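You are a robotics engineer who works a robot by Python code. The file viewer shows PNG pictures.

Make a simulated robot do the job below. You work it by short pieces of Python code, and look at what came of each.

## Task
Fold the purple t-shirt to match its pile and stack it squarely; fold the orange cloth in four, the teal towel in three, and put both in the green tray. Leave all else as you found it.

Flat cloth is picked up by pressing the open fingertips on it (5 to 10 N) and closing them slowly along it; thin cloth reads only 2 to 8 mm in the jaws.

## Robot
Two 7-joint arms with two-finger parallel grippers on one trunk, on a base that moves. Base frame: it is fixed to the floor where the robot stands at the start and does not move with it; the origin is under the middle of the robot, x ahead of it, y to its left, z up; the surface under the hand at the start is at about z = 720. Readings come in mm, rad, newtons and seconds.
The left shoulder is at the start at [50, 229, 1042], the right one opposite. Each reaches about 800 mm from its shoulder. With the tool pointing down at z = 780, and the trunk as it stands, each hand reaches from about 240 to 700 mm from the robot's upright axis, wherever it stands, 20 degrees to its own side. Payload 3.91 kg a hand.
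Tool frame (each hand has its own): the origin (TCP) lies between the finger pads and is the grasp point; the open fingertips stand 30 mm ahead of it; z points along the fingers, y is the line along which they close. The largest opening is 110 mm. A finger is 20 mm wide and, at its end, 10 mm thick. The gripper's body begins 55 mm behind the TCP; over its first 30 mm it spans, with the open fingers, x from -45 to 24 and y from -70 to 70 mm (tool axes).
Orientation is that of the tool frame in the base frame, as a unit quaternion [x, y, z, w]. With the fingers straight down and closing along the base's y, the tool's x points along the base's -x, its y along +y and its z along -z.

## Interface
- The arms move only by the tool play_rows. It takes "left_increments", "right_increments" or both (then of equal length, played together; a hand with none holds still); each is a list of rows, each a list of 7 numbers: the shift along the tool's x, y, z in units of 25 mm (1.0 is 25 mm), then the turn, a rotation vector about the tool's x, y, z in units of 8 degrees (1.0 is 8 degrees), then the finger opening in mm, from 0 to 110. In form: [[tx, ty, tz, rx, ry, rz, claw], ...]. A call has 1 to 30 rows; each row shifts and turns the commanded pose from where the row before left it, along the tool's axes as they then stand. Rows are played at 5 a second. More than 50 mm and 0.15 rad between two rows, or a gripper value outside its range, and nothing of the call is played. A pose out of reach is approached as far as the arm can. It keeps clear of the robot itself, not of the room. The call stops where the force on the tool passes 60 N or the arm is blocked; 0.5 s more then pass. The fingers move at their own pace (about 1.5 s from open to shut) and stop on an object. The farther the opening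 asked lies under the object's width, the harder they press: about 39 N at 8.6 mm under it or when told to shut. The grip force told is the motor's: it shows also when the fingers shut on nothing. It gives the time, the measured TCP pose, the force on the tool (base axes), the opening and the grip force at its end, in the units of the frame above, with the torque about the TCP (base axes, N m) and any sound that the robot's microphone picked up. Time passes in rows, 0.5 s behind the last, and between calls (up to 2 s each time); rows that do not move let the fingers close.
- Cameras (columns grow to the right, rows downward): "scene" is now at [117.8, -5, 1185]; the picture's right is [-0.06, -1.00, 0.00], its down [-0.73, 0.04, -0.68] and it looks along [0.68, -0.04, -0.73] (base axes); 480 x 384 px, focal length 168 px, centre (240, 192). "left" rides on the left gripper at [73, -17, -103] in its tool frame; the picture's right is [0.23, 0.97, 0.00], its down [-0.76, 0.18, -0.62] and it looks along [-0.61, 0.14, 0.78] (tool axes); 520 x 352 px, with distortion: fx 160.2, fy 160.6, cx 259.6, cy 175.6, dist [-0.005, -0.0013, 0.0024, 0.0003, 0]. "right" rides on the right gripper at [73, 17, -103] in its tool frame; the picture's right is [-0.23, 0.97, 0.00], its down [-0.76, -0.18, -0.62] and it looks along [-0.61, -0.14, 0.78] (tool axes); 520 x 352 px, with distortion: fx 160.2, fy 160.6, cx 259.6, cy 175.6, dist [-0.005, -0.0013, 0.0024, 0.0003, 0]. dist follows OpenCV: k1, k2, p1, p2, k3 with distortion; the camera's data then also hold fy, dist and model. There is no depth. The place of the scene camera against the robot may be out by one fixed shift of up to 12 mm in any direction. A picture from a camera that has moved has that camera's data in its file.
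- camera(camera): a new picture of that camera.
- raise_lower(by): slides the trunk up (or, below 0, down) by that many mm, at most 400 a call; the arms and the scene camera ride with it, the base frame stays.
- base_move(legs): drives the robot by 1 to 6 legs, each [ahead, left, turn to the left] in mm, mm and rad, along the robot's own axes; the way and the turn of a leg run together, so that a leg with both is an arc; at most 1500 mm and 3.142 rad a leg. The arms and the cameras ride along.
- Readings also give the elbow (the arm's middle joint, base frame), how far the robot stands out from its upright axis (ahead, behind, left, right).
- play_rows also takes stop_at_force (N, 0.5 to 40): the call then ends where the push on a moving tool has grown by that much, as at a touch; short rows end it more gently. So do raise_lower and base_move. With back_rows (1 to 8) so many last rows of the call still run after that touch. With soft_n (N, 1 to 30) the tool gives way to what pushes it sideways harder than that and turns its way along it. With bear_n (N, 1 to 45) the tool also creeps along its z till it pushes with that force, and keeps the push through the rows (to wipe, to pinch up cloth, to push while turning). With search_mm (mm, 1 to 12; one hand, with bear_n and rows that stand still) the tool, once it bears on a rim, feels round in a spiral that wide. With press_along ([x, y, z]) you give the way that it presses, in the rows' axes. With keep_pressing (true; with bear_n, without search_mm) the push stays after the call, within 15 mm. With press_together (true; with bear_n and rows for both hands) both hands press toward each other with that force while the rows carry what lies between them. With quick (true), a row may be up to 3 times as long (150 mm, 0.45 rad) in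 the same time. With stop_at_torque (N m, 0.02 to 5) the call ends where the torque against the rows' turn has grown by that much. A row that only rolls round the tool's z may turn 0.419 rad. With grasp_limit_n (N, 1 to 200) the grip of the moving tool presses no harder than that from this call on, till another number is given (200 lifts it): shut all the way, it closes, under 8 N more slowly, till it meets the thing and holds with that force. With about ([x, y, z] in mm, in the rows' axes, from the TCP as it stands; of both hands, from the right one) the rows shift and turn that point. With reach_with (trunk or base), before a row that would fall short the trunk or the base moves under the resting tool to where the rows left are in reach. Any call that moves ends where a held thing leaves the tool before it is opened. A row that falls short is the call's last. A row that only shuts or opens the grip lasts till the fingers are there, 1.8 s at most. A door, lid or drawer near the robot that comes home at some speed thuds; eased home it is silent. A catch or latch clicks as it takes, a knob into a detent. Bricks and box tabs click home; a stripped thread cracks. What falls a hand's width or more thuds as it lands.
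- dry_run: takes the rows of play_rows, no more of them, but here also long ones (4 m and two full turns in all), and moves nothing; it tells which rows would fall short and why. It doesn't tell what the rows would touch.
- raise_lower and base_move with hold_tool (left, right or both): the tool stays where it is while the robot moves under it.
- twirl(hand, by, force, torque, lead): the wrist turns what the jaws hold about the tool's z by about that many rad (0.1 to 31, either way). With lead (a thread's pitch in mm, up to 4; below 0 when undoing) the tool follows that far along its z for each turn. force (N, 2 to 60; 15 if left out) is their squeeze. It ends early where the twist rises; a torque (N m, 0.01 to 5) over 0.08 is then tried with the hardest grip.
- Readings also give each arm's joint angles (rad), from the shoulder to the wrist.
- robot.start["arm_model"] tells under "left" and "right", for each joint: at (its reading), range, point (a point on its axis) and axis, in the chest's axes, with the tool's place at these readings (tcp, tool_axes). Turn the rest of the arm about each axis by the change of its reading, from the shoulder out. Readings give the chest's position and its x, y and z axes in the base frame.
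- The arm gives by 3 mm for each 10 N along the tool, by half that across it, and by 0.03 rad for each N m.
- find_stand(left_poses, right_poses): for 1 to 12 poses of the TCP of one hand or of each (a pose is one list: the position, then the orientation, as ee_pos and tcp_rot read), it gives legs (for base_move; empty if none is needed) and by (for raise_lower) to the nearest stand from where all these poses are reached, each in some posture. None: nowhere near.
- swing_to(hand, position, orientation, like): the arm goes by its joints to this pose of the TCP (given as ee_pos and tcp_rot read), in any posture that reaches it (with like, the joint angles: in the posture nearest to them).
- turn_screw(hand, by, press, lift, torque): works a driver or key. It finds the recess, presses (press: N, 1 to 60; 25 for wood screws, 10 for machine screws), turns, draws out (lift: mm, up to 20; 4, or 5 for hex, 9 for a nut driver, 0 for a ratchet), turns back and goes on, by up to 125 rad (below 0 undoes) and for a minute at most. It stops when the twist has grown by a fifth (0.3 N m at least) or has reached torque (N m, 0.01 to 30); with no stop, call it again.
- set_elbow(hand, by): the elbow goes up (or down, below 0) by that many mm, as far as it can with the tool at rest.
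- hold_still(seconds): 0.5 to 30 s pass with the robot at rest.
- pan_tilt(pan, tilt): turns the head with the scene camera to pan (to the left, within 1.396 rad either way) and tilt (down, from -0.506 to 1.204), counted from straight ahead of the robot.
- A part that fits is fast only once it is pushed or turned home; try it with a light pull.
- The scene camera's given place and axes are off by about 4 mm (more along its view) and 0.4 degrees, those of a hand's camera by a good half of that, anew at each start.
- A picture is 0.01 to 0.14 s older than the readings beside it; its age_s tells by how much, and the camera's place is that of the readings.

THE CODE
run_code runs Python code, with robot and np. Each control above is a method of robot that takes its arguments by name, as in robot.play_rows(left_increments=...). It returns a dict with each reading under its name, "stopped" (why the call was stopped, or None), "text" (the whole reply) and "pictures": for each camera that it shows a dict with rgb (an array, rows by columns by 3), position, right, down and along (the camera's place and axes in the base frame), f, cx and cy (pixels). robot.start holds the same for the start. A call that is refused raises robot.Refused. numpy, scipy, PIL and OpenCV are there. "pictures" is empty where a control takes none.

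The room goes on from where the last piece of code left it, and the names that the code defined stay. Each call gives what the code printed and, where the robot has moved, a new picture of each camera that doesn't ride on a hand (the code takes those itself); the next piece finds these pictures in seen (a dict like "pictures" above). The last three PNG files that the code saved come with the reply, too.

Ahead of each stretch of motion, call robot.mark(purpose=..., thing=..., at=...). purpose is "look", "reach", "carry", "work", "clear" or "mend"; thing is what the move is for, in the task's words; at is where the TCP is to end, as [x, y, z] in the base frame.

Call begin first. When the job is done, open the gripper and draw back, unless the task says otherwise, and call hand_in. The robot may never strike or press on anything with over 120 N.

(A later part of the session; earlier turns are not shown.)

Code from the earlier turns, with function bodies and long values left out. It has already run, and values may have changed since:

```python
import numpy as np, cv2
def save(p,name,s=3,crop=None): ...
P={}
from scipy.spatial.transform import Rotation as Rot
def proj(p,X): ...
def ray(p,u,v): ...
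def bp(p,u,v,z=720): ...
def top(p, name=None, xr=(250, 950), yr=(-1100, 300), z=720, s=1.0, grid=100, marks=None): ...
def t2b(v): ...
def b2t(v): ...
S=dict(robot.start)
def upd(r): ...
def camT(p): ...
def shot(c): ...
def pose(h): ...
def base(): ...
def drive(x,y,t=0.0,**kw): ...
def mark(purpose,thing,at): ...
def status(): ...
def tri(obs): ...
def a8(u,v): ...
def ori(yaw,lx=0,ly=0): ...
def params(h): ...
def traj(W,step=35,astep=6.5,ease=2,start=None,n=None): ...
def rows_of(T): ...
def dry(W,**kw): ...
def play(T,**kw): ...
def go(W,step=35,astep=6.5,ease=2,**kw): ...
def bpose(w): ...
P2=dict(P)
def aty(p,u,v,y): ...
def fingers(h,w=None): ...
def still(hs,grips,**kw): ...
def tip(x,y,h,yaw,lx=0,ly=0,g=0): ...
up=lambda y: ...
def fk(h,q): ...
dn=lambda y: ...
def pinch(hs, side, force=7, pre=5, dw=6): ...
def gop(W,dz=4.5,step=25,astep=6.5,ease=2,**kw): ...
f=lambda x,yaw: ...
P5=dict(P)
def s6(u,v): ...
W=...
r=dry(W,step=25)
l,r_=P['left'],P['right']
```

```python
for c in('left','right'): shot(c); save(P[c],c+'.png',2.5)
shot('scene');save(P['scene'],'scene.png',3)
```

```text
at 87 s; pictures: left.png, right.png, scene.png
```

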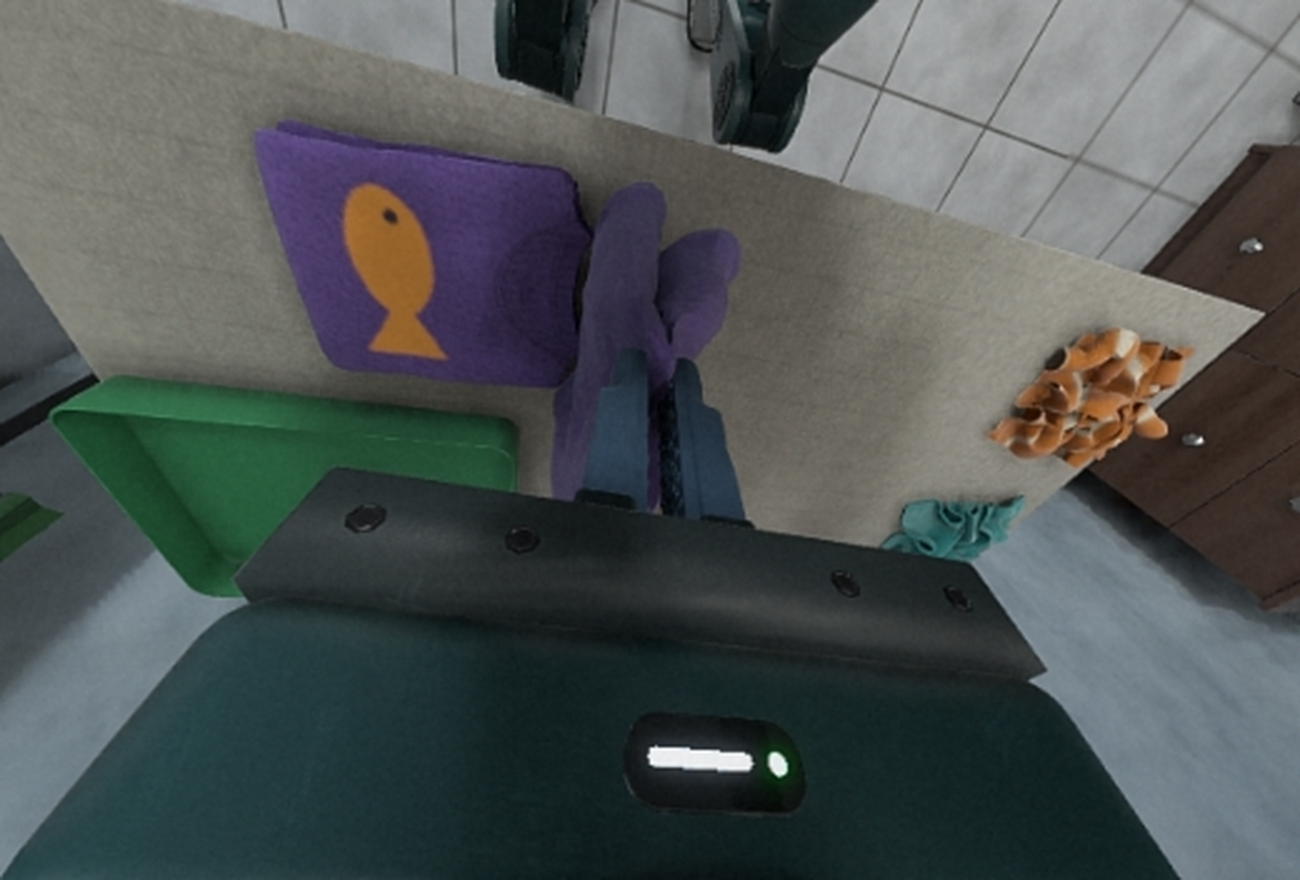

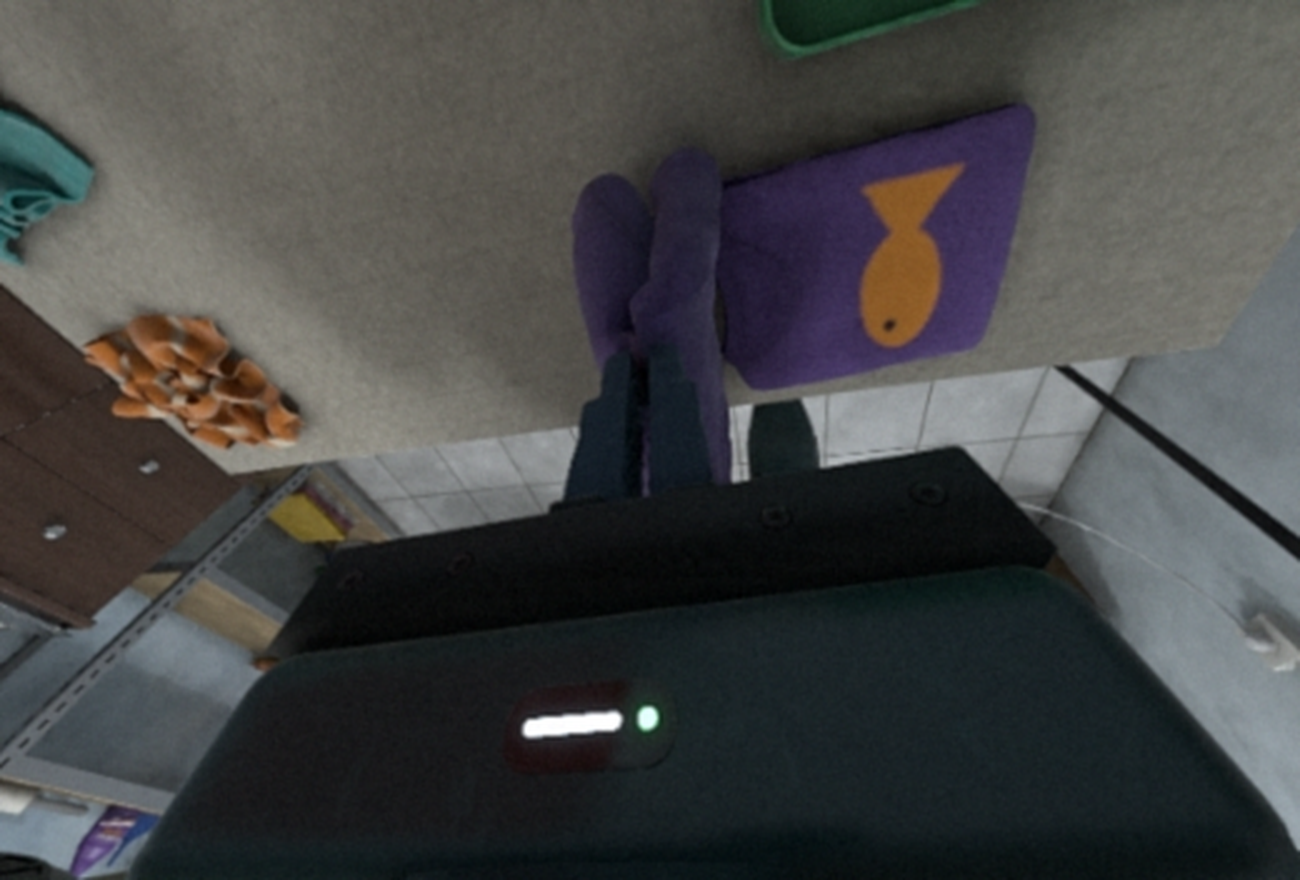

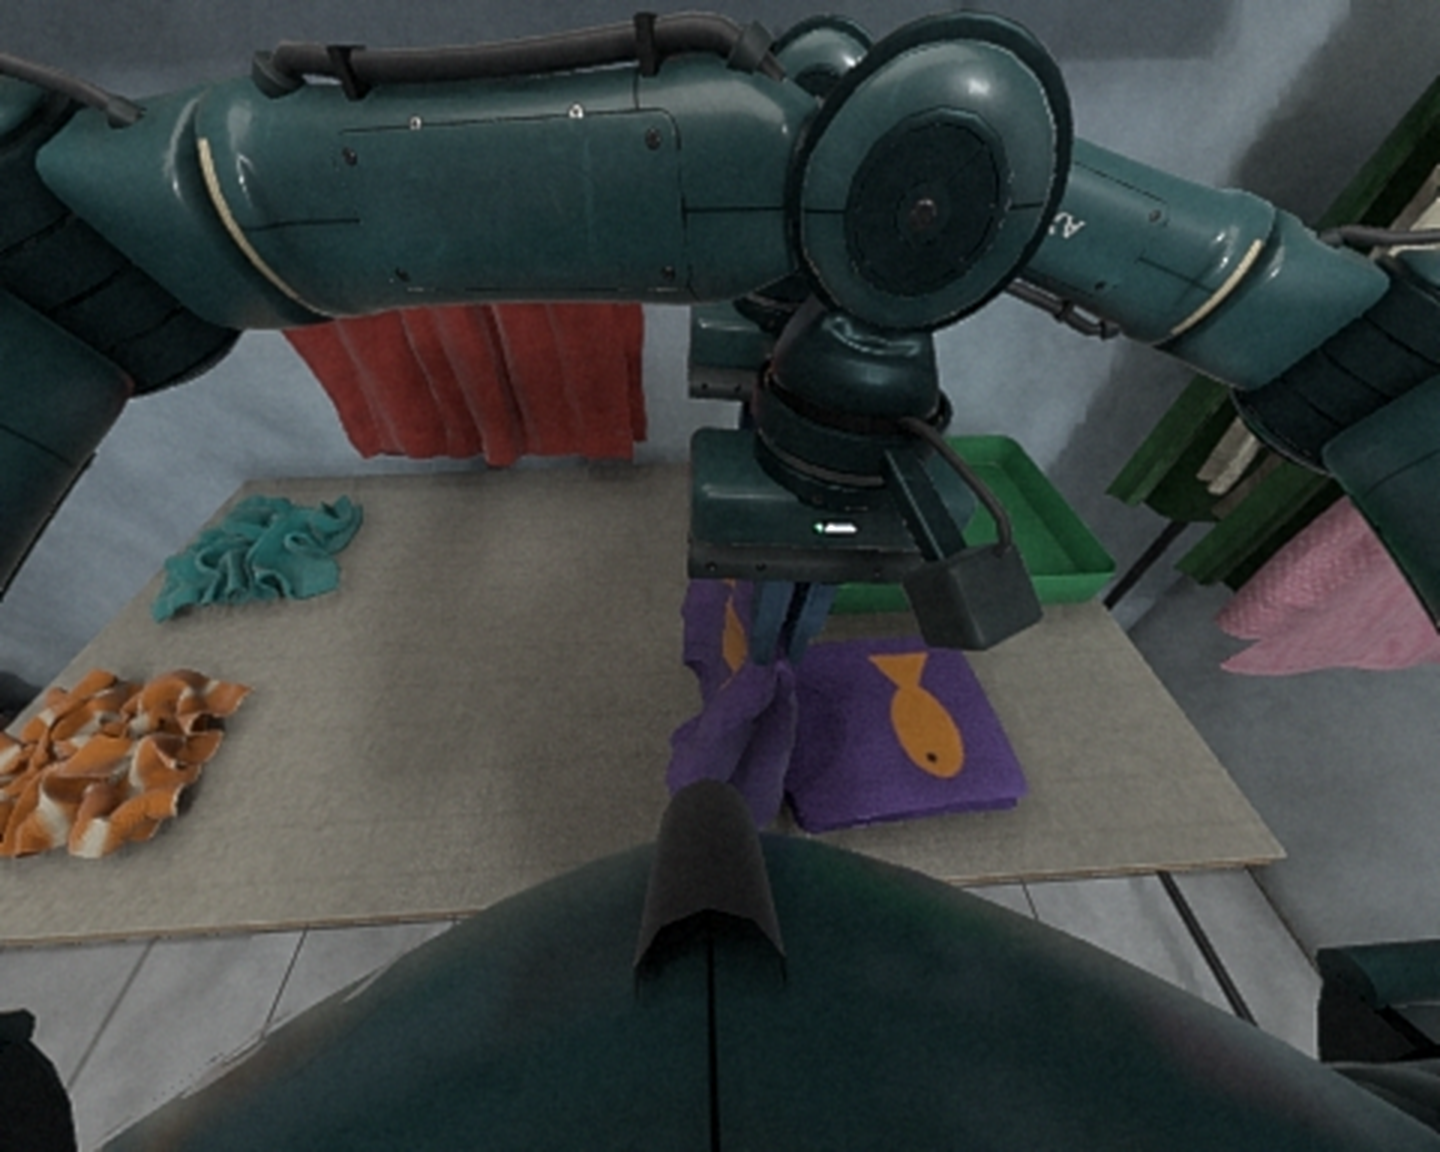

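```python
drive(112,-830,0,hold_tool='both'); status()
WL=[tip(398,-692,248,0,0,8),tip(399,-725,226,0,0,12),tip(401,-790,186,0,0,18),tip(404,-855,128,0,0,24),tip(406,-900,72,0,0,28),tip(407,-919,44,0,0,30)]
WR=[tip(548,-672,250,-180,0,8),tip(549,-708,228,-180,0,12),tip(551,-778,188,-180,0,18),tip(554,-846,130,-180,0,24),tip(556,-893,73,-180,0,28),tip(557,-912,45,-180,0,30)]
r=dry({'left':WL,'right':WR},step=20)
```

```text
left [ 398.9 -688.3 1026.4] z [-0.01  0.11 -0.99] y [0.   0.99 0.11] F [ 0.2  0.1 -0.2] w 7.0 gf 15.5 q [ 1.8   0.71 -1.35  2.3   1.96 -1.83  1.64]
right [ 550.2 -688.4 1026.6] z [ 0.    0.11 -0.99] y [-0.01 -0.99 -0.11] F [ 0.1 -0.  -0.3] w 4.9 gf 6.3 q [ 1.72 -0.16 -1.38  1.15 -1.48  1.68  1.34]
base [ 1.10362e+02 -8.34051e+02 -4.00000e-03] chest [260.1, -794.9, 1102.8] clock 90.9
rows 20 | every row is in reach
at 91 s; pictures: scene
```

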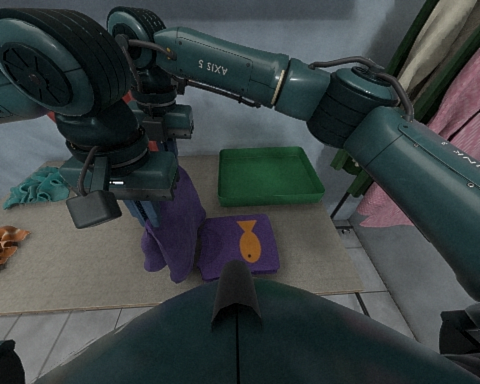

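```python
sA=P['scene']; shot('scene'); sB=P['scene']
save(sB,'scene.png',3)
for c in('left','right'): shot(c)
print(b2t(S['right_elbow']))
for u,v in[(1080,675),(1290,330),(1436,160),(1040,585),(1100,400),(1300,150),(1420,20)]:
    print((u,v),[aty(sB,u/3,v/3,y) for y in(-1250,-1335,-1450)])
save(sB,'a.png',8,(120,150,290,300))
```

```text
[ 461.54056695 -988.86991817 1150.9       ]
(1080, 675) [array([  508., -1250.,   761.]), array([  565., -1335.,   662.]), array([  642., -1450.,   528.])]
(1290, 330) [array([  572., -1250.,  1106.]), array([  641., -1335.,  1077.]), array([  736., -1450.,  1038.])]
(1436, 160) [array([  567., -1250.,  1198.]), array([  635., -1335.,  1189.]), array([  728., -1450.,  1175.])]
(1040, 585) [array([  622., -1250.,   784.]), array([  702., -1335.,   690.]), array([  810., -1450.,   562.])]
(1100, 400) [array([  692., -1250.,   990.]), array([  786., -1335.,   938.]), array([  914., -1450.,   867.])]
(1300, 150) [array([  651., -1250.,  1192.]), array([  737., -1335.,  1182.]), array([  853., -1450.,  1167.])]
(1420, 20) [array([  629., -1250.,  1251.]), array([  711., -1335.,  1252.]), array([  821., -1450.,  1254.])]
at 91 s; pictures: scene.png, a.png
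```

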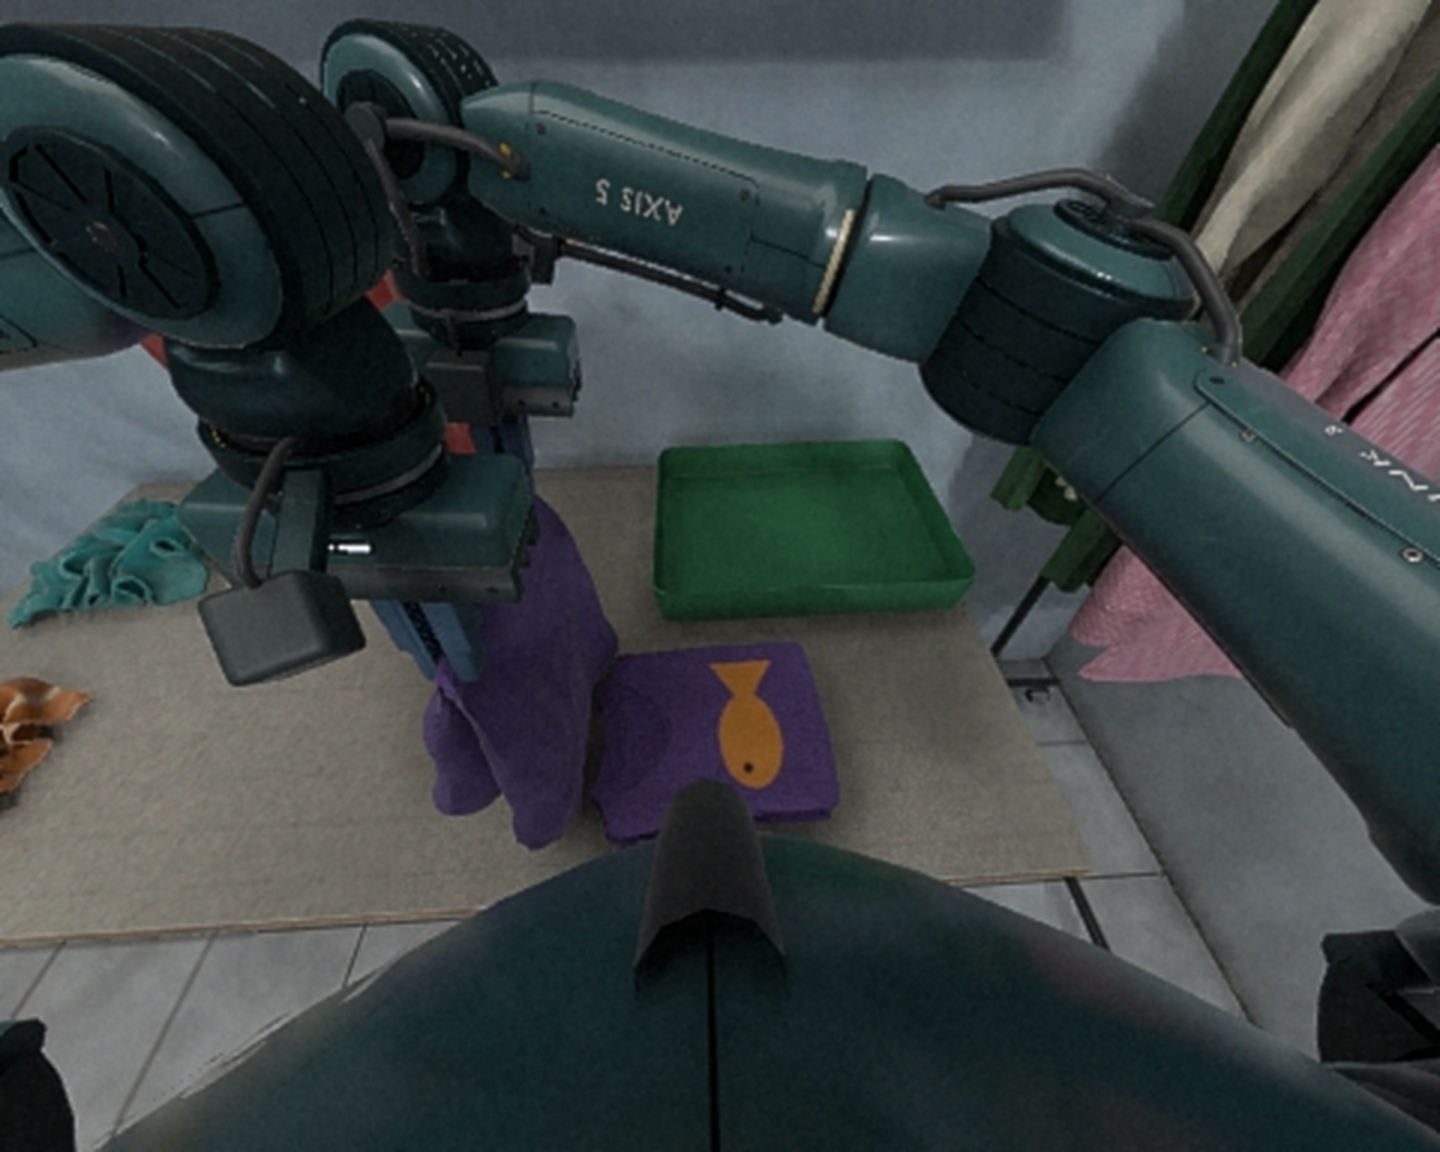

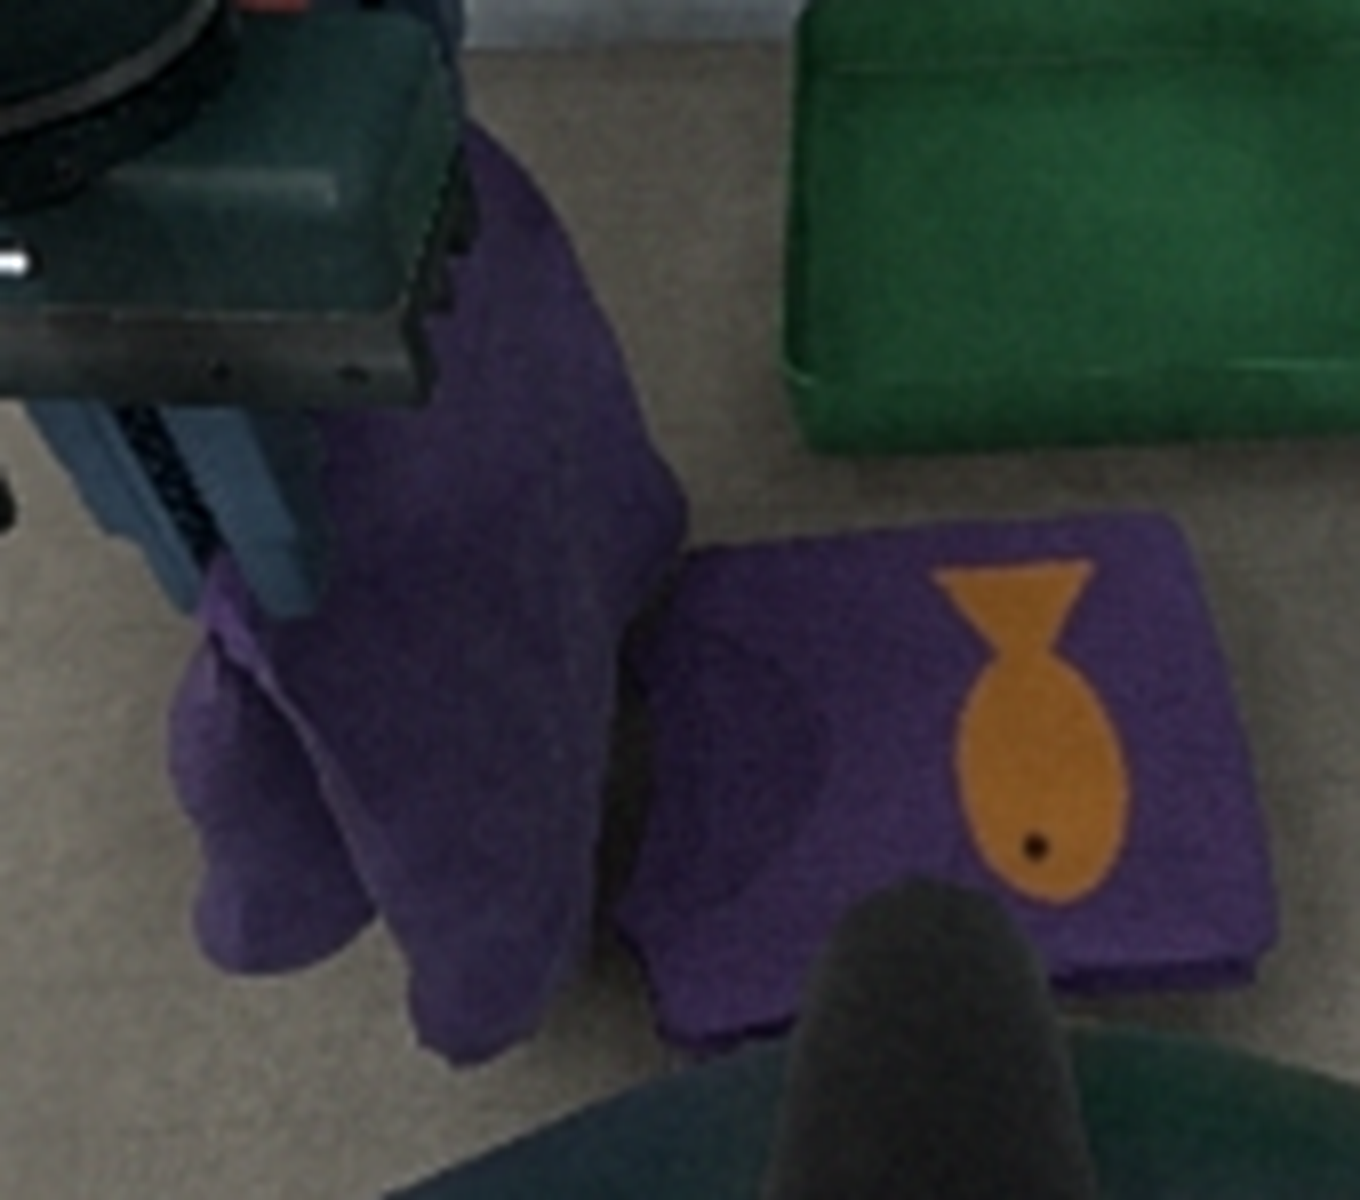

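```python
print('hem near',tri([(sB,120+460/8,150+1065/8),(P['left'],645/2.5,184/2.5)]),'hem far',tri([(sB,120+686/8,150+520/8),(P['right'],712/2.5,158/2.5)]))
print('collar near',tri([(sB,120+215/8,150+960/8),(P['left'],728/2.5,232/2.5)]))
WL=[tip(399,-700,250,0,0,8),tip(400,-730,226,0,0,10),tip(402,-790,184,0,0,14),tip(404,-840,140,0,0,17)]
WR=[tip(549,-680,252,-180,0,8),tip(550,-712,228,-180,0,10),tip(552,-778,186,-180,0,14),tip(554,-831,142,-180,0,17)]
r=dry({'left':WL,'right':WR},step=18)
```

```text
hem near (array([ 365. , -671.3,  748.5]), [[-0.8, 0.9], [-1.0, 0.9]]) hem far (array([ 591.6, -723.9,  738.9]), [[-1.2, 0.3], [2.2, -1.3]])
collar near (array([ 371.8, -622.5,  838.1]), [[-1.7, 1.1], [-2.2, 1.1]])
rows 15 | every row is in reach
at 91 s; pictures: scene
```

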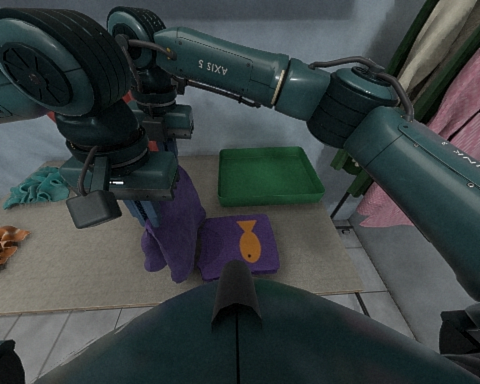

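```python
from scipy.optimize import least_squares
l,r_=P['left'],P['right']
eye,_=tri([(l,390/2.5,216/2.5),(r_,889/2.5,325/2.5)]); tR,_=tri([(l,368/2.5,350/2.5),(r_,967/2.5,164/2.5)]); tL,_=tri([(l,448/2.5,360/2.5),(r_,862/2.5,188/2.5)])
print(eye,tR,tL)
def tipc(pp,w,sx,sy): 
    p,R=pp; return p+R.apply([sx*10,sy*(w/2+10),30])
pl_=pose('left')
obs=[(sB,120+1036/8,150+847/8,[427.6,-868.1,751.3]),(sB,120+1094/8,150+562/8,[549.6,-901.6,755.5]),(sB,120+932/8,150+572/8,[548.6,-832.6,754.3]),
     (sB,120+190/8,150+612/8,tipc(pl_,7,1,1)),(sB,120+308/8,150+615/8,tipc(pl_,7,1,-1)),
     (P2['scene'],388/3,710/3,[464.5,-182,724]),(P2['scene'],487/3,488/3,[835,-193,724]),(P2['scene'],857/3,604/3,[575,-686,724]),(P2['scene'],839/3,534/3,[692,-690,724]),
     (P2['scene'],716/3,540/3,[692,-530,725]),(P2['scene'],1086/3,689/3,[427.6,-868.1,751.3]),(P2['scene'],1060/3,590/3,[549.6,-901.6,755.5]),(P2['scene'],999/3,594/3,[548.6,-832.6,754.3]),
     (P5['scene'],150+248/6,170+666/6,[394.4,-197,726]),(P5['scene'],150+297/6,170+302/6,[599,-200,726])]
def corr(p,x):
    q=dict(p); M=np.stack([p['right'],p['down'],p['along']],1)
    q['position']=p['position']+M@x[:3]; M2=M@Rot.from_rotvec(x[3:6]).as_matrix()
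    q['right'],q['down'],q['along']=M2.T; return q
def res(x): return np.r_[np.concatenate([proj(corr(p,x),X)-[u,v] for p,u,v,X in obs]),x[:3]/15,x[3:]/0.01]
print('before',res(np.zeros(6))[:-6].reshape(-1,2).round(1).tolist())
SC=least_squares(res,np.zeros(6),x_scale=[5,5,5,.01,.01,.01]).x; print(SC.round(4)); print('after',res(SC)[:-6].reshape(-1,2).round(1).tolist())
sC=corr(sB,SC)
print('hem near',tri([(sC,120+460/8,150+1065/8),(P['left'],645/2.5,184/2.5)]),'hem far',tri([(sC,120+686/8,150+520/8),(P['right'],712/2.5,158/2.5)]))
print('collar near',tri([(sC,120+215/8,150+960/8),(P['left'],728/2.5,232/2.5)]))
save(P['left'],'left.png',7,(180,50,340,200));save(P['right'],'right.png',7,(190,40,350,190))
```

```text
[ 426.3 -862.8  751.4] [ 547.7 -898.1  756.8] [ 547.5 -828.2  755.5]
before [[-1.6, 0.5], [-2.2, -0.0], [-2.0, 0.1], [-4.9, 0.5], [-2.8, 0.3], [-3.7, 1.0], [-1.1, -0.5], [-2.6, 0.1], [-2.5, 1.1], [-1.0, 0.6], [-3.2, 1.8], [-3.9, 1.5], [-3.5, 1.6], [-3.6, 1.7], [-2.0, 0.5]]
[-3.0073e+00  6.1310e-01  1.3850e-01 -3.0000e-03 -8.0000e-03  5.7000e-03]
after [[1.1, -0.3], [0.2, -0.8], [0.4, -0.6], [-1.1, 0.0], [0.8, -0.2], [-0.4, 0.7], [1.0, -0.6], [-0.3, -0.8], [-0.4, 0.2], [1.0, -0.1], [0.0, 0.6], [-1.0, 0.2], [-0.8, 0.4], [-0.5, 0.9], [0.4, 0.0]]
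hem near (array([ 360.7, -671.5,  767.9]), [[0.2, -0.2], [0.3, -0.2]]) hem far (array([ 590.6, -719.8,  739.3]), [[-0.1, 0.0], [0.1, -0.1]])
collar near (array([ 367.8, -624.6,  852. ]), [[-0.3, 0.2], [-0.4, 0.2]])
at 91 s; pictures: left.png, right.png
```

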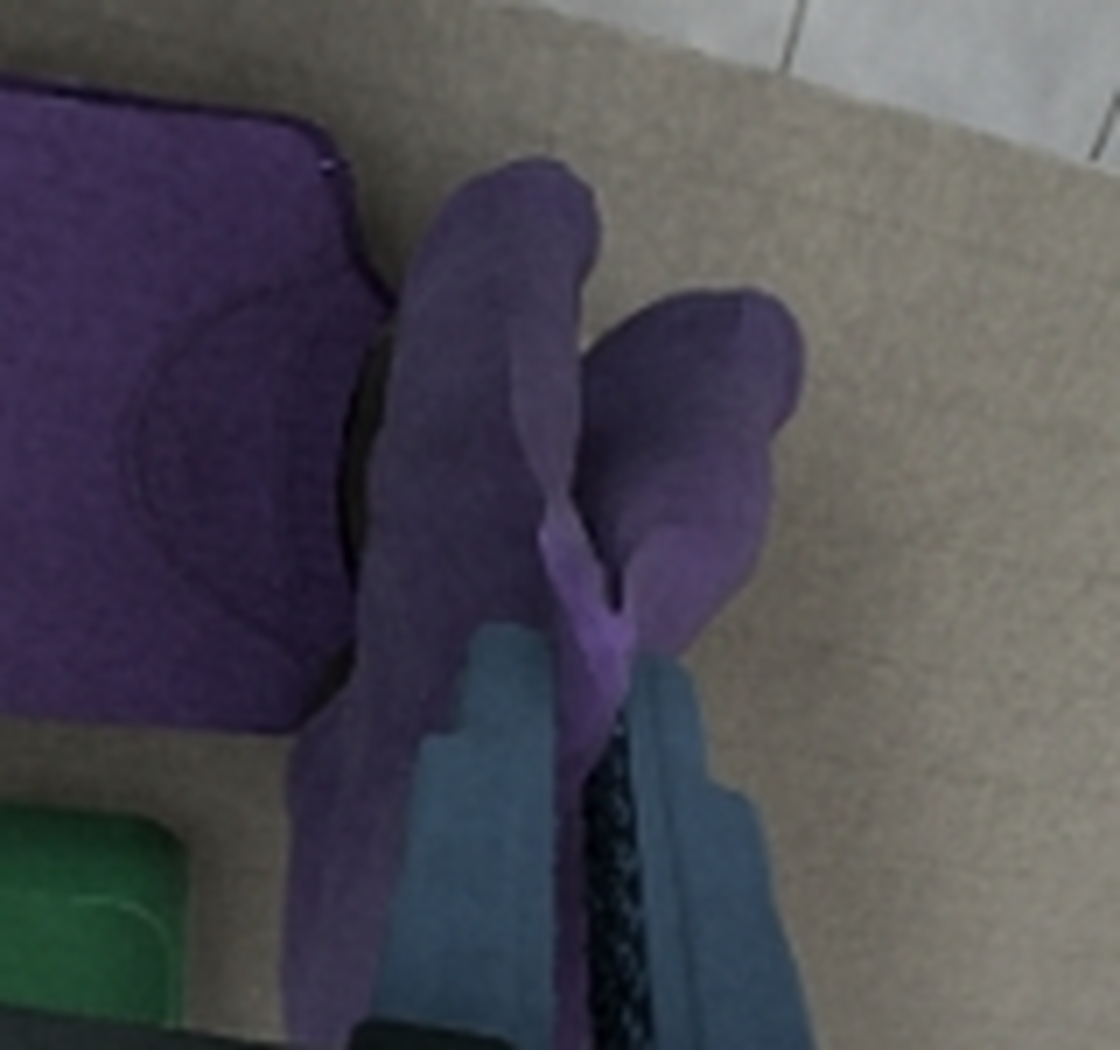

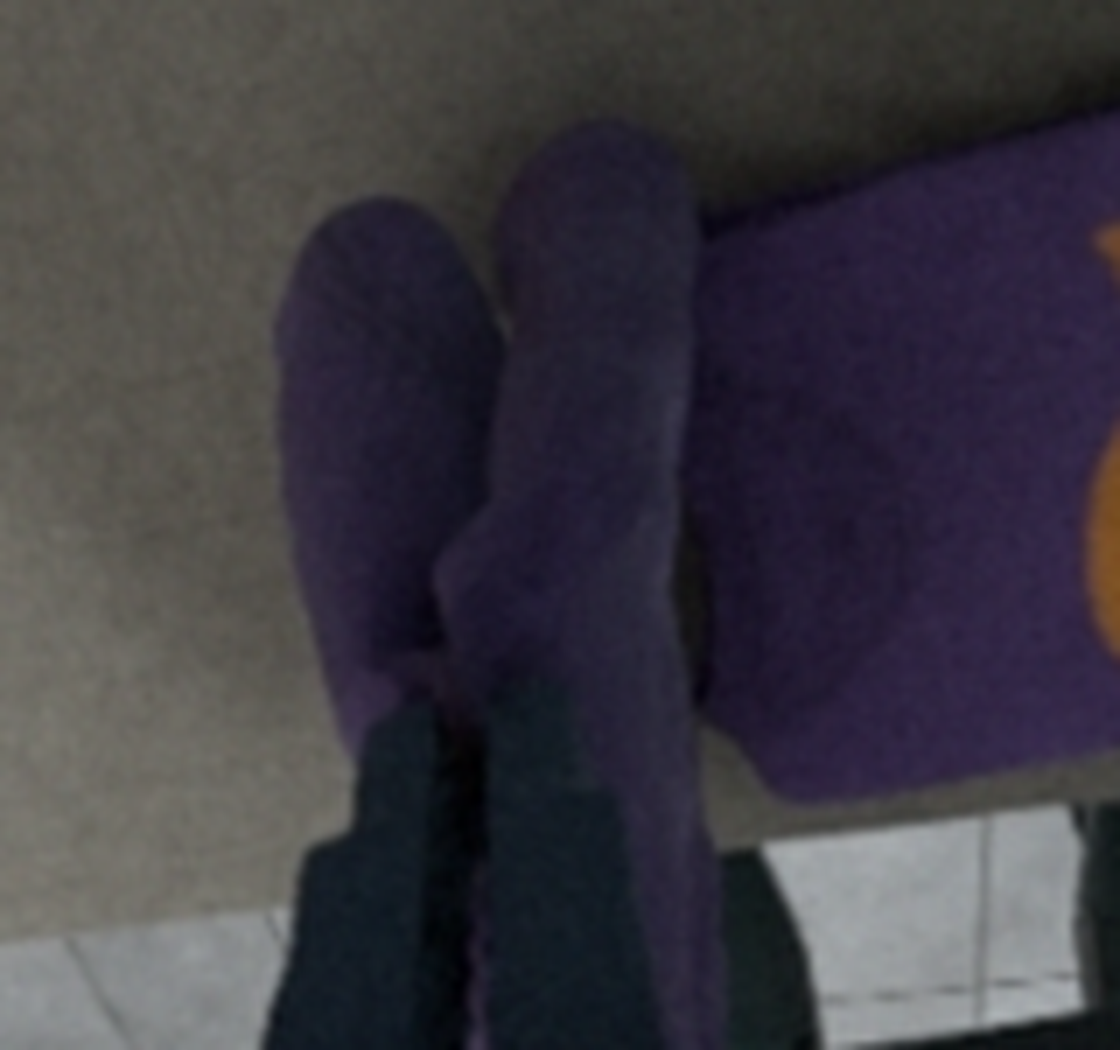

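```python
_camT=camT
def shot(c):
    r=robot.camera(camera=c); p=_camT(r['pictures'][c]); P[c]=corr(p,SC) if c=='scene' else p; return P[c]
WL=[tip(400,-714,262,0,0,8),tip(401,-742,238,0,0,10),tip(402,-795,194,0,0,14),tip(404,-855,138,0,0,17)]
WR=[tip(546,-680,283,-180,0,8),tip(548,-712,255,-180,0,10),tip(551,-772,208,-180,0,14),tip(554,-843,148,-180,0,17)]
r=dry({'left':WL,'right':WR},step=18)
if 'every row' in r['text']: go({'left':WL,'right':WR},step=18)
status(); print(b2t(S['right_elbow']))
for c in('left','right'): shot(c); save(P[c],c+'.png',4,(160,20,460,240))
shot('scene');save(P['scene'],'scene.png',6,(140,170,320,300))
```

```text
rows 16 | every row is in reach
left [ 404.2 -863.8  888.4] z [ 0.    0.29 -0.96] y [-0.    0.96  0.29] F [0.3 0.2 0.2] w 6.8 gf 15.7 q [ 1.65 -0.04 -1.74  1.84  1.69 -1.68  1.86]
right [ 554.4 -852.2  898.1] z [ 0.    0.29 -0.96] y [ 0.   -0.96 -0.29] F [-0.1  0.4  0.2] w 4.8 gf 5.8 q [ 1.39  0.49 -1.42  1.76 -1.62  1.38  1.25]
base [ 1.10344e+02 -8.34149e+02 -4.00000e-03] chest [260.2, -794.9, 1103.0] clock 95.4
[  441.81661276 -1185.54835021  1055.        ]
at 96 s; pictures: scene, left.png, right.png, scene.png
```

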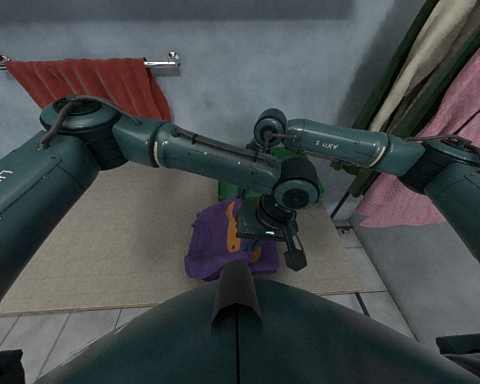

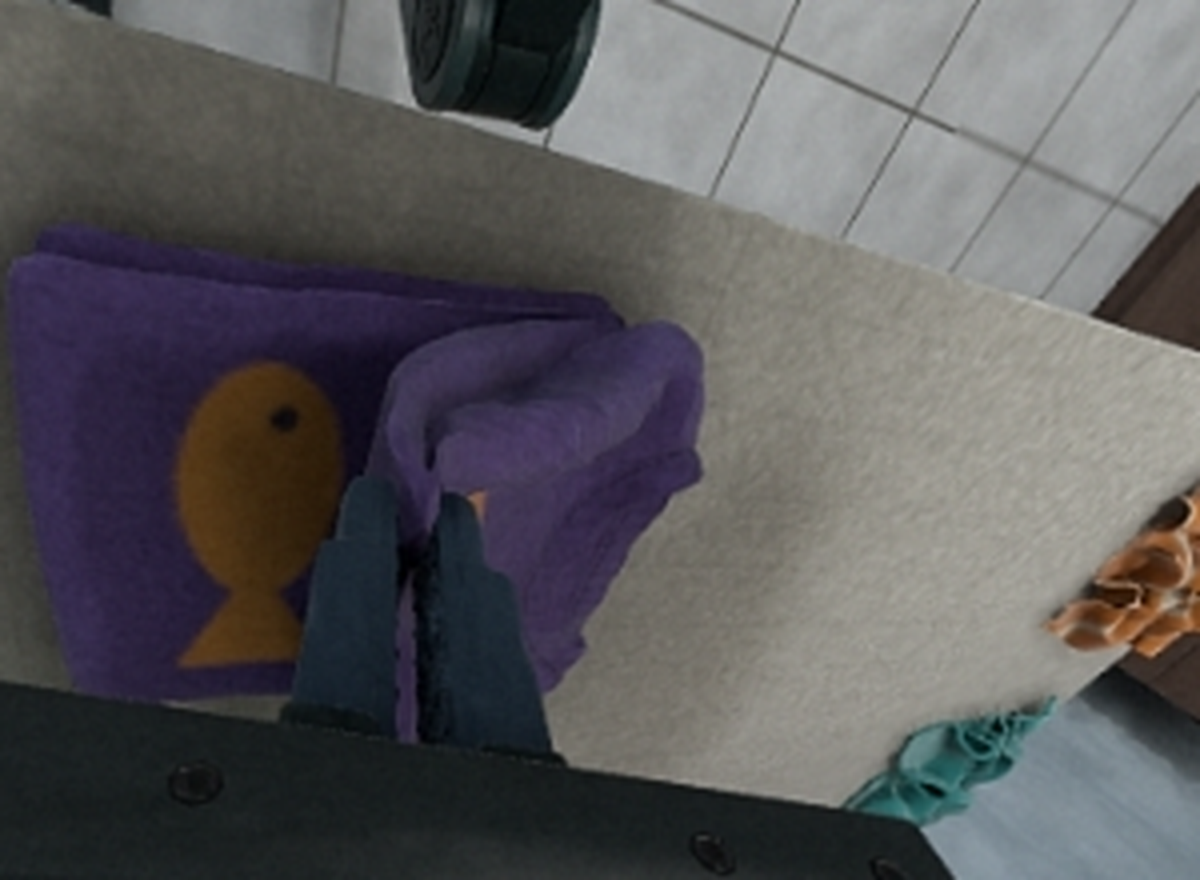

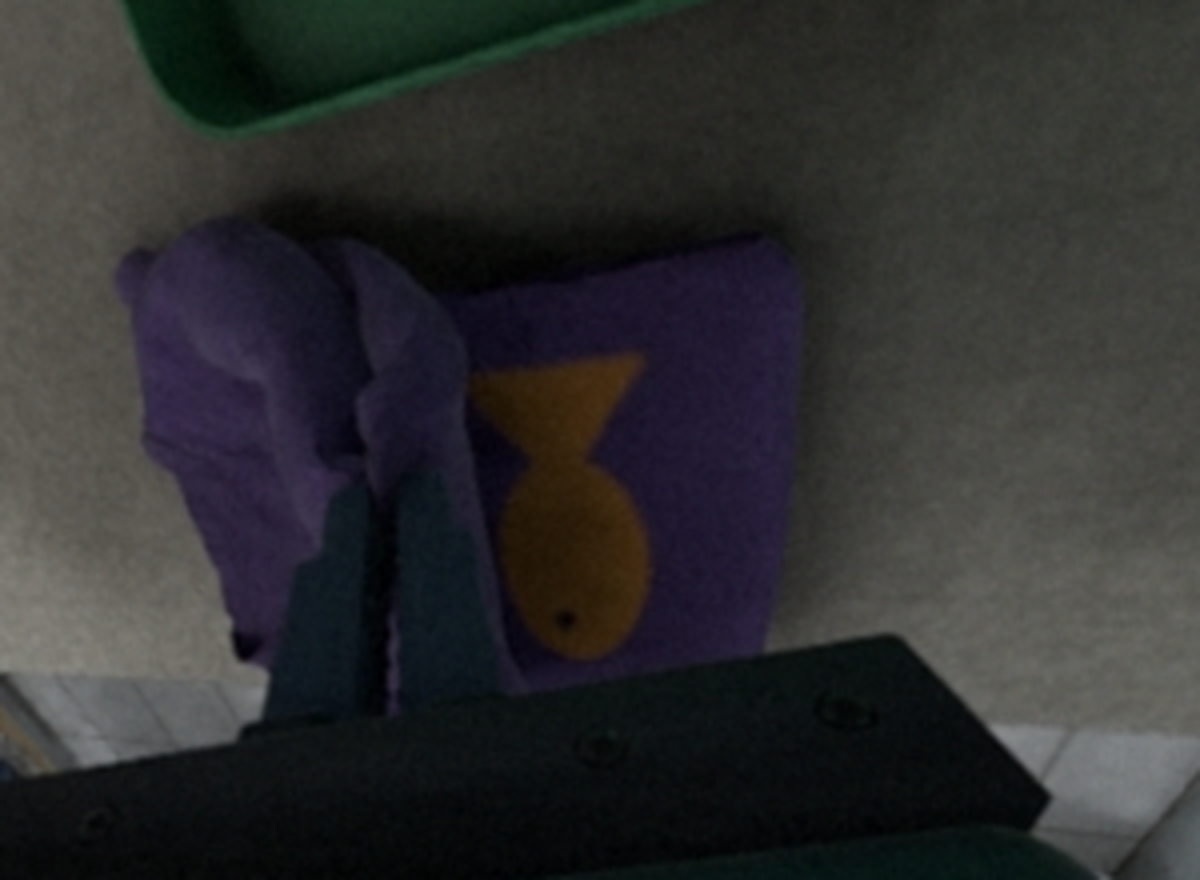

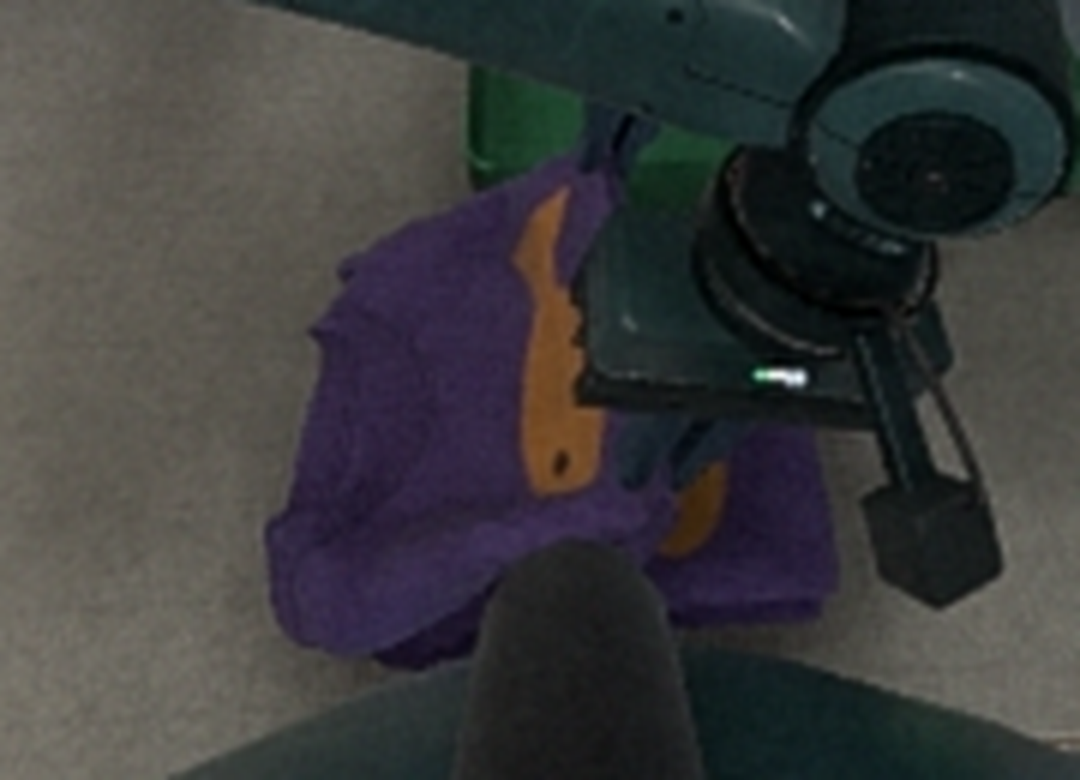

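```python
WL=[tip(406,-900,90,0,0,20),tip(407,-920,58,0,0,22),tip(407,-920,46,0,0,22)]
WR=[tip(556,-895,96,-180,0,20),tip(557,-918,62,-180,0,22),tip(557,-916,47,-180,0,22)]
r=dry({'left':WL,'right':WR},step=16)
if 'every row' in r['text']: go({'left':WL,'right':WR},step=16)
status(); print(b2t(S['right_elbow']))
for c in('left','right'): shot(c); save(P[c],c+'.png',2.5)
shot('scene');save(P['scene'],'scene.png',6,(140,170,320,300))
```

```text
rows 11 | every row is in reach
left [ 407.1 -930.9  795.4] z [-0.    0.37 -0.93] y [0.   0.93 0.37] F [0.2 0.4 0.8] w 6.8 gf 15.8 q [ 1.47 -0.34 -1.92  1.42  1.6  -1.62  1.76]
right [ 557.2 -926.8  797. ] z [ 0.    0.38 -0.93] y [ 0.   -0.93 -0.38] F [ 0.1 -0.1  0.3] w 4.7 gf 5.6 q [ 1.16  0.72 -1.46  1.76 -1.69  1.14  0.98]
base [ 1.10344e+02 -8.34149e+02 -4.00000e-03] chest [260.5, -794.8, 1103.6] clock 99.4
[  389.77368349 -1246.23099611  1008.        ]
at 99 s; pictures: scene, left.png, right.png, scene.png
```

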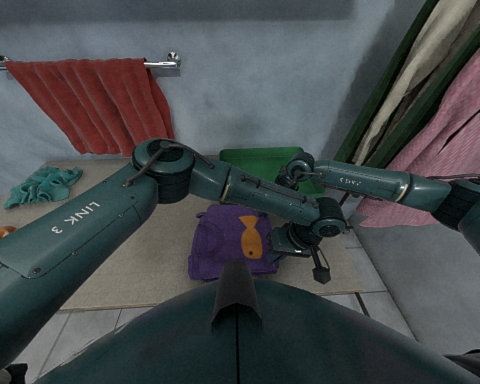

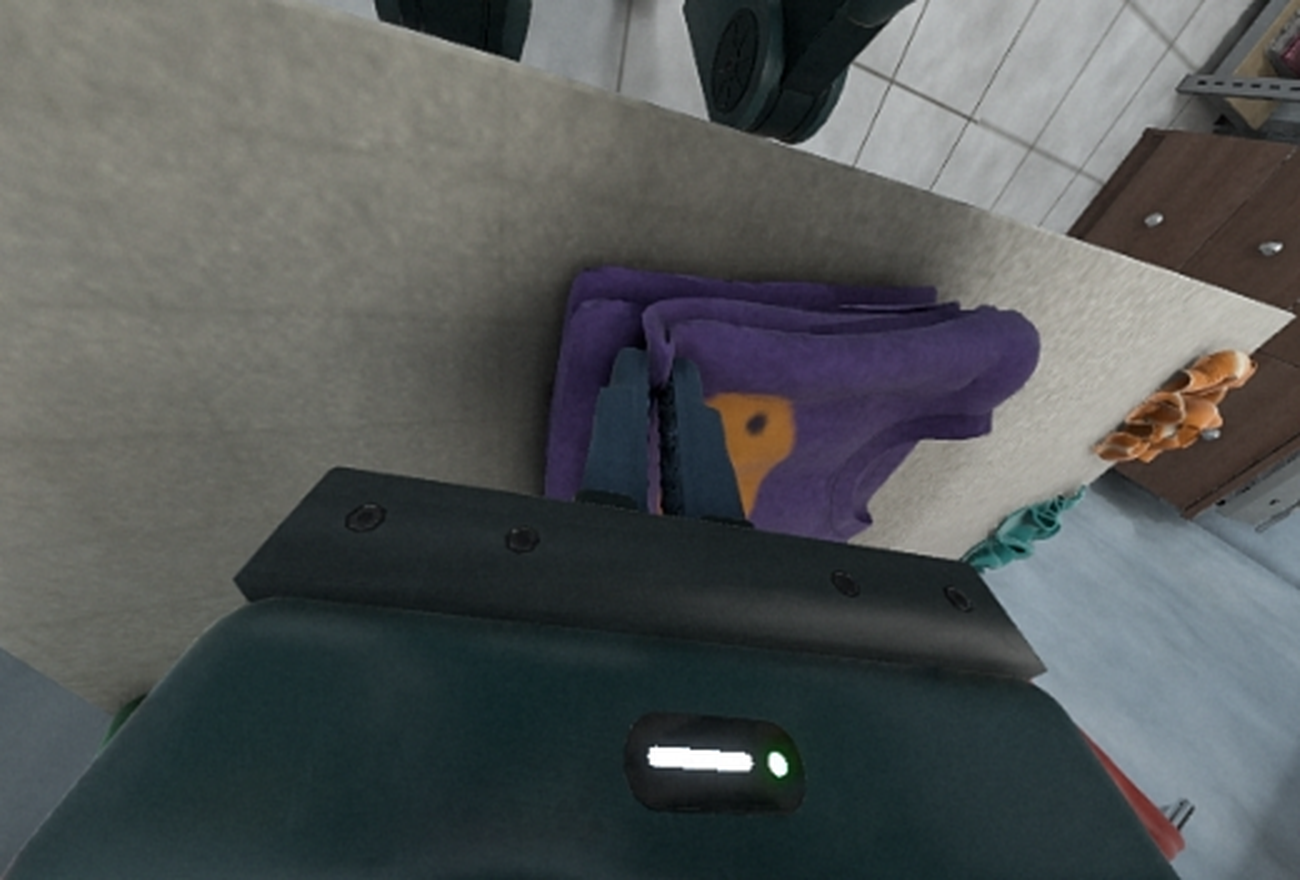

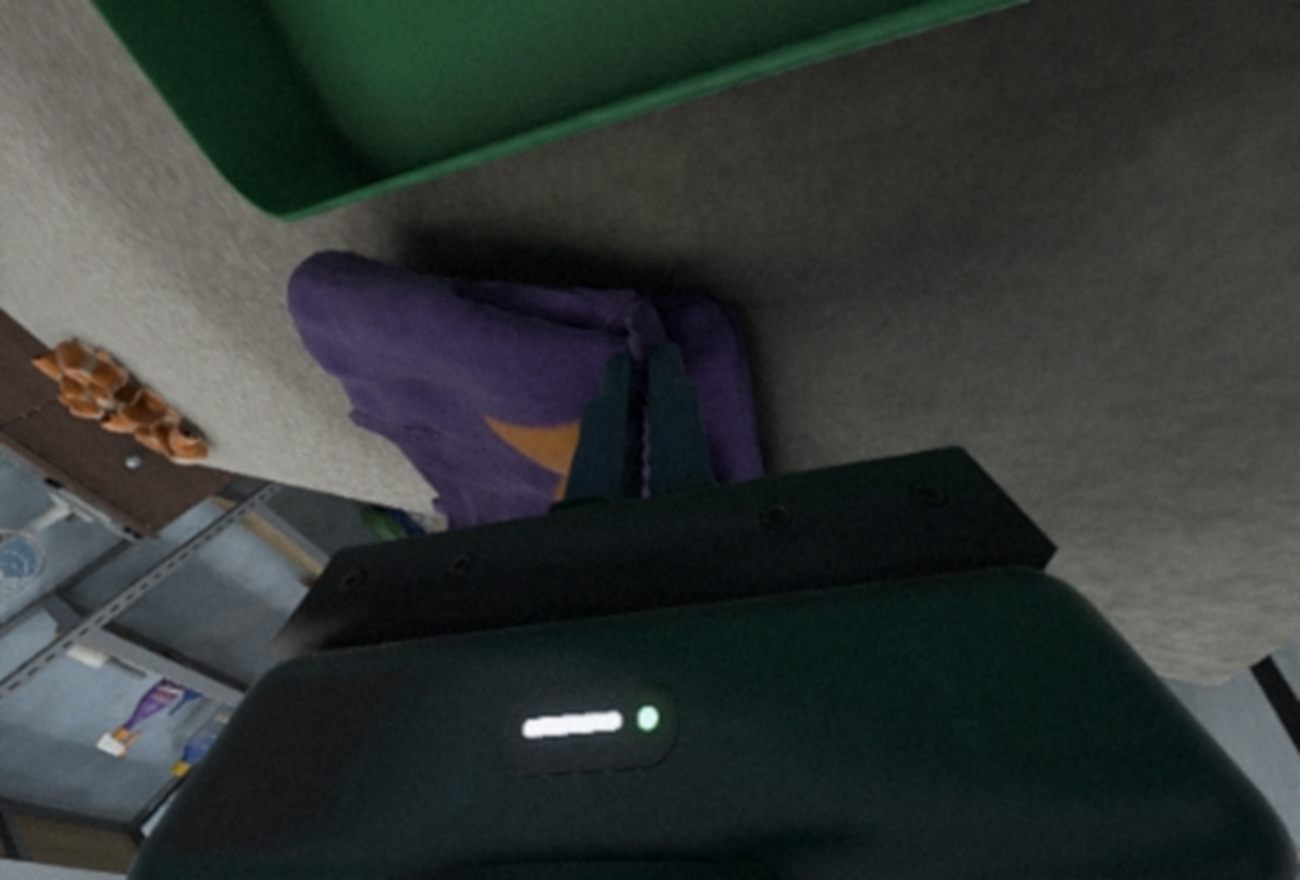

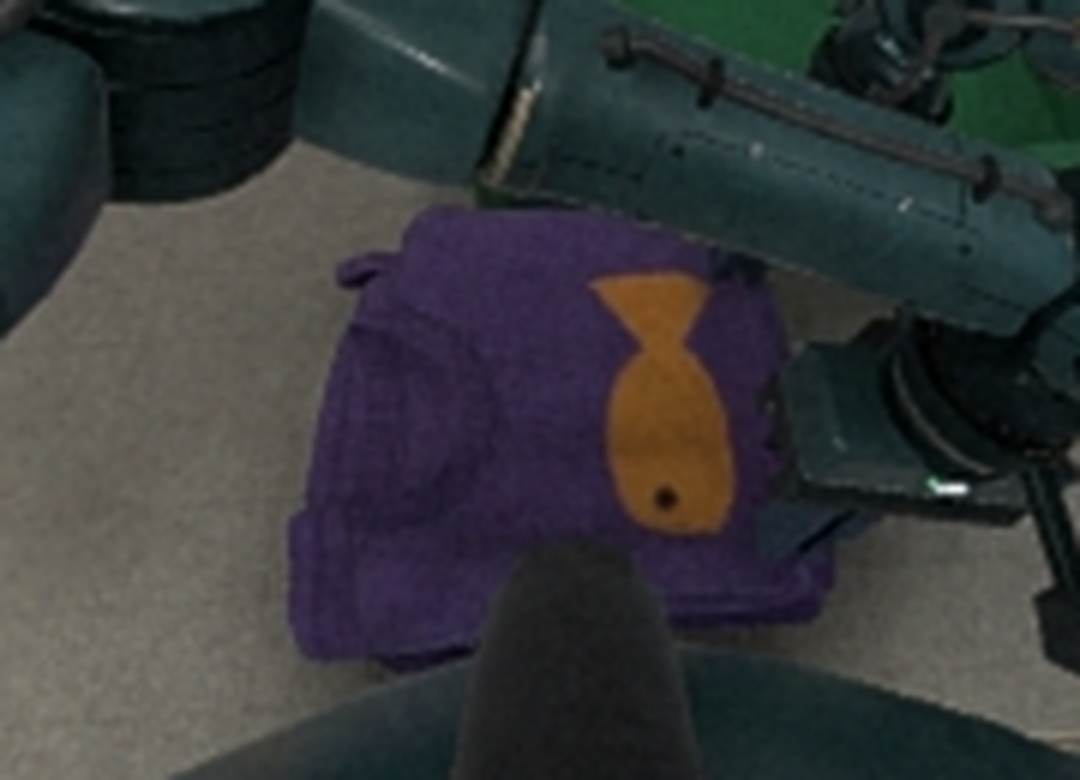

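```python
s,l,r_=P['scene'],P['left'],P['right']
def s6(u,v): return (140+u/6,170+v/6)
print('eye',tri([(s,*s6(666,498)),(l,757/2.5,423/2.5)]),'tail L',tri([(s,*s6(590,283)),(r_,485/2.5,417/2.5)]))
print('hem flap corner',tri([(s,*s6(290,520)),(l,992/2.5,435/2.5)]))
print('far shoulder',tri([(s,*s6(410,220)),(r_,292/2.5,275/2.5)]),'near shoulder',tri([(s,*s6(360,600)),(l,1038/2.5,345/2.5)]))
print('far neck',tri([(s,*s6(350,322)),(r_,350/2.5,415/2.5),(l,873/2.5,522/2.5)]))
pile=[[372,-712],[385,-950],[581,-942],[572,-712]]
top(s,'t1.png',xr=(330,650),yr=(-1000,-620),s=3,grid=25,z=760,marks=pile)
save(l,'left.png',7,(300,90,440,230));save(s,'scene.png',12,(175,195,265,290))
```

```text
eye (array([ 424.1, -867.8,  779. ]), [[-0.0, -0.0], [0.0, -0.0]]) tail L (array([ 544.6, -837.2,  784.3]), [[-0.1, -0.2], [0.6, 0.1]])
hem flap corner (array([ 424.4, -696.9,  794.3]), [[0.7, -2.5], [2.2, -4.1]])
far shoulder (array([ 612.3, -730.6,  763.6]), [[-0.2, -0.5], [1.8, 0.6]]) near shoulder (array([ 376.7, -731.9,  795.5]), [[-0.1, 1.6], [-1.4, 3.1]])
far neck (array([ 531.6, -705.3,  778.2]), [[-0.6, -0.2], [-0.1, 1.4], [-1.7, -0.3]])
at 99 s; pictures: t1.png, left.png, scene.png
```

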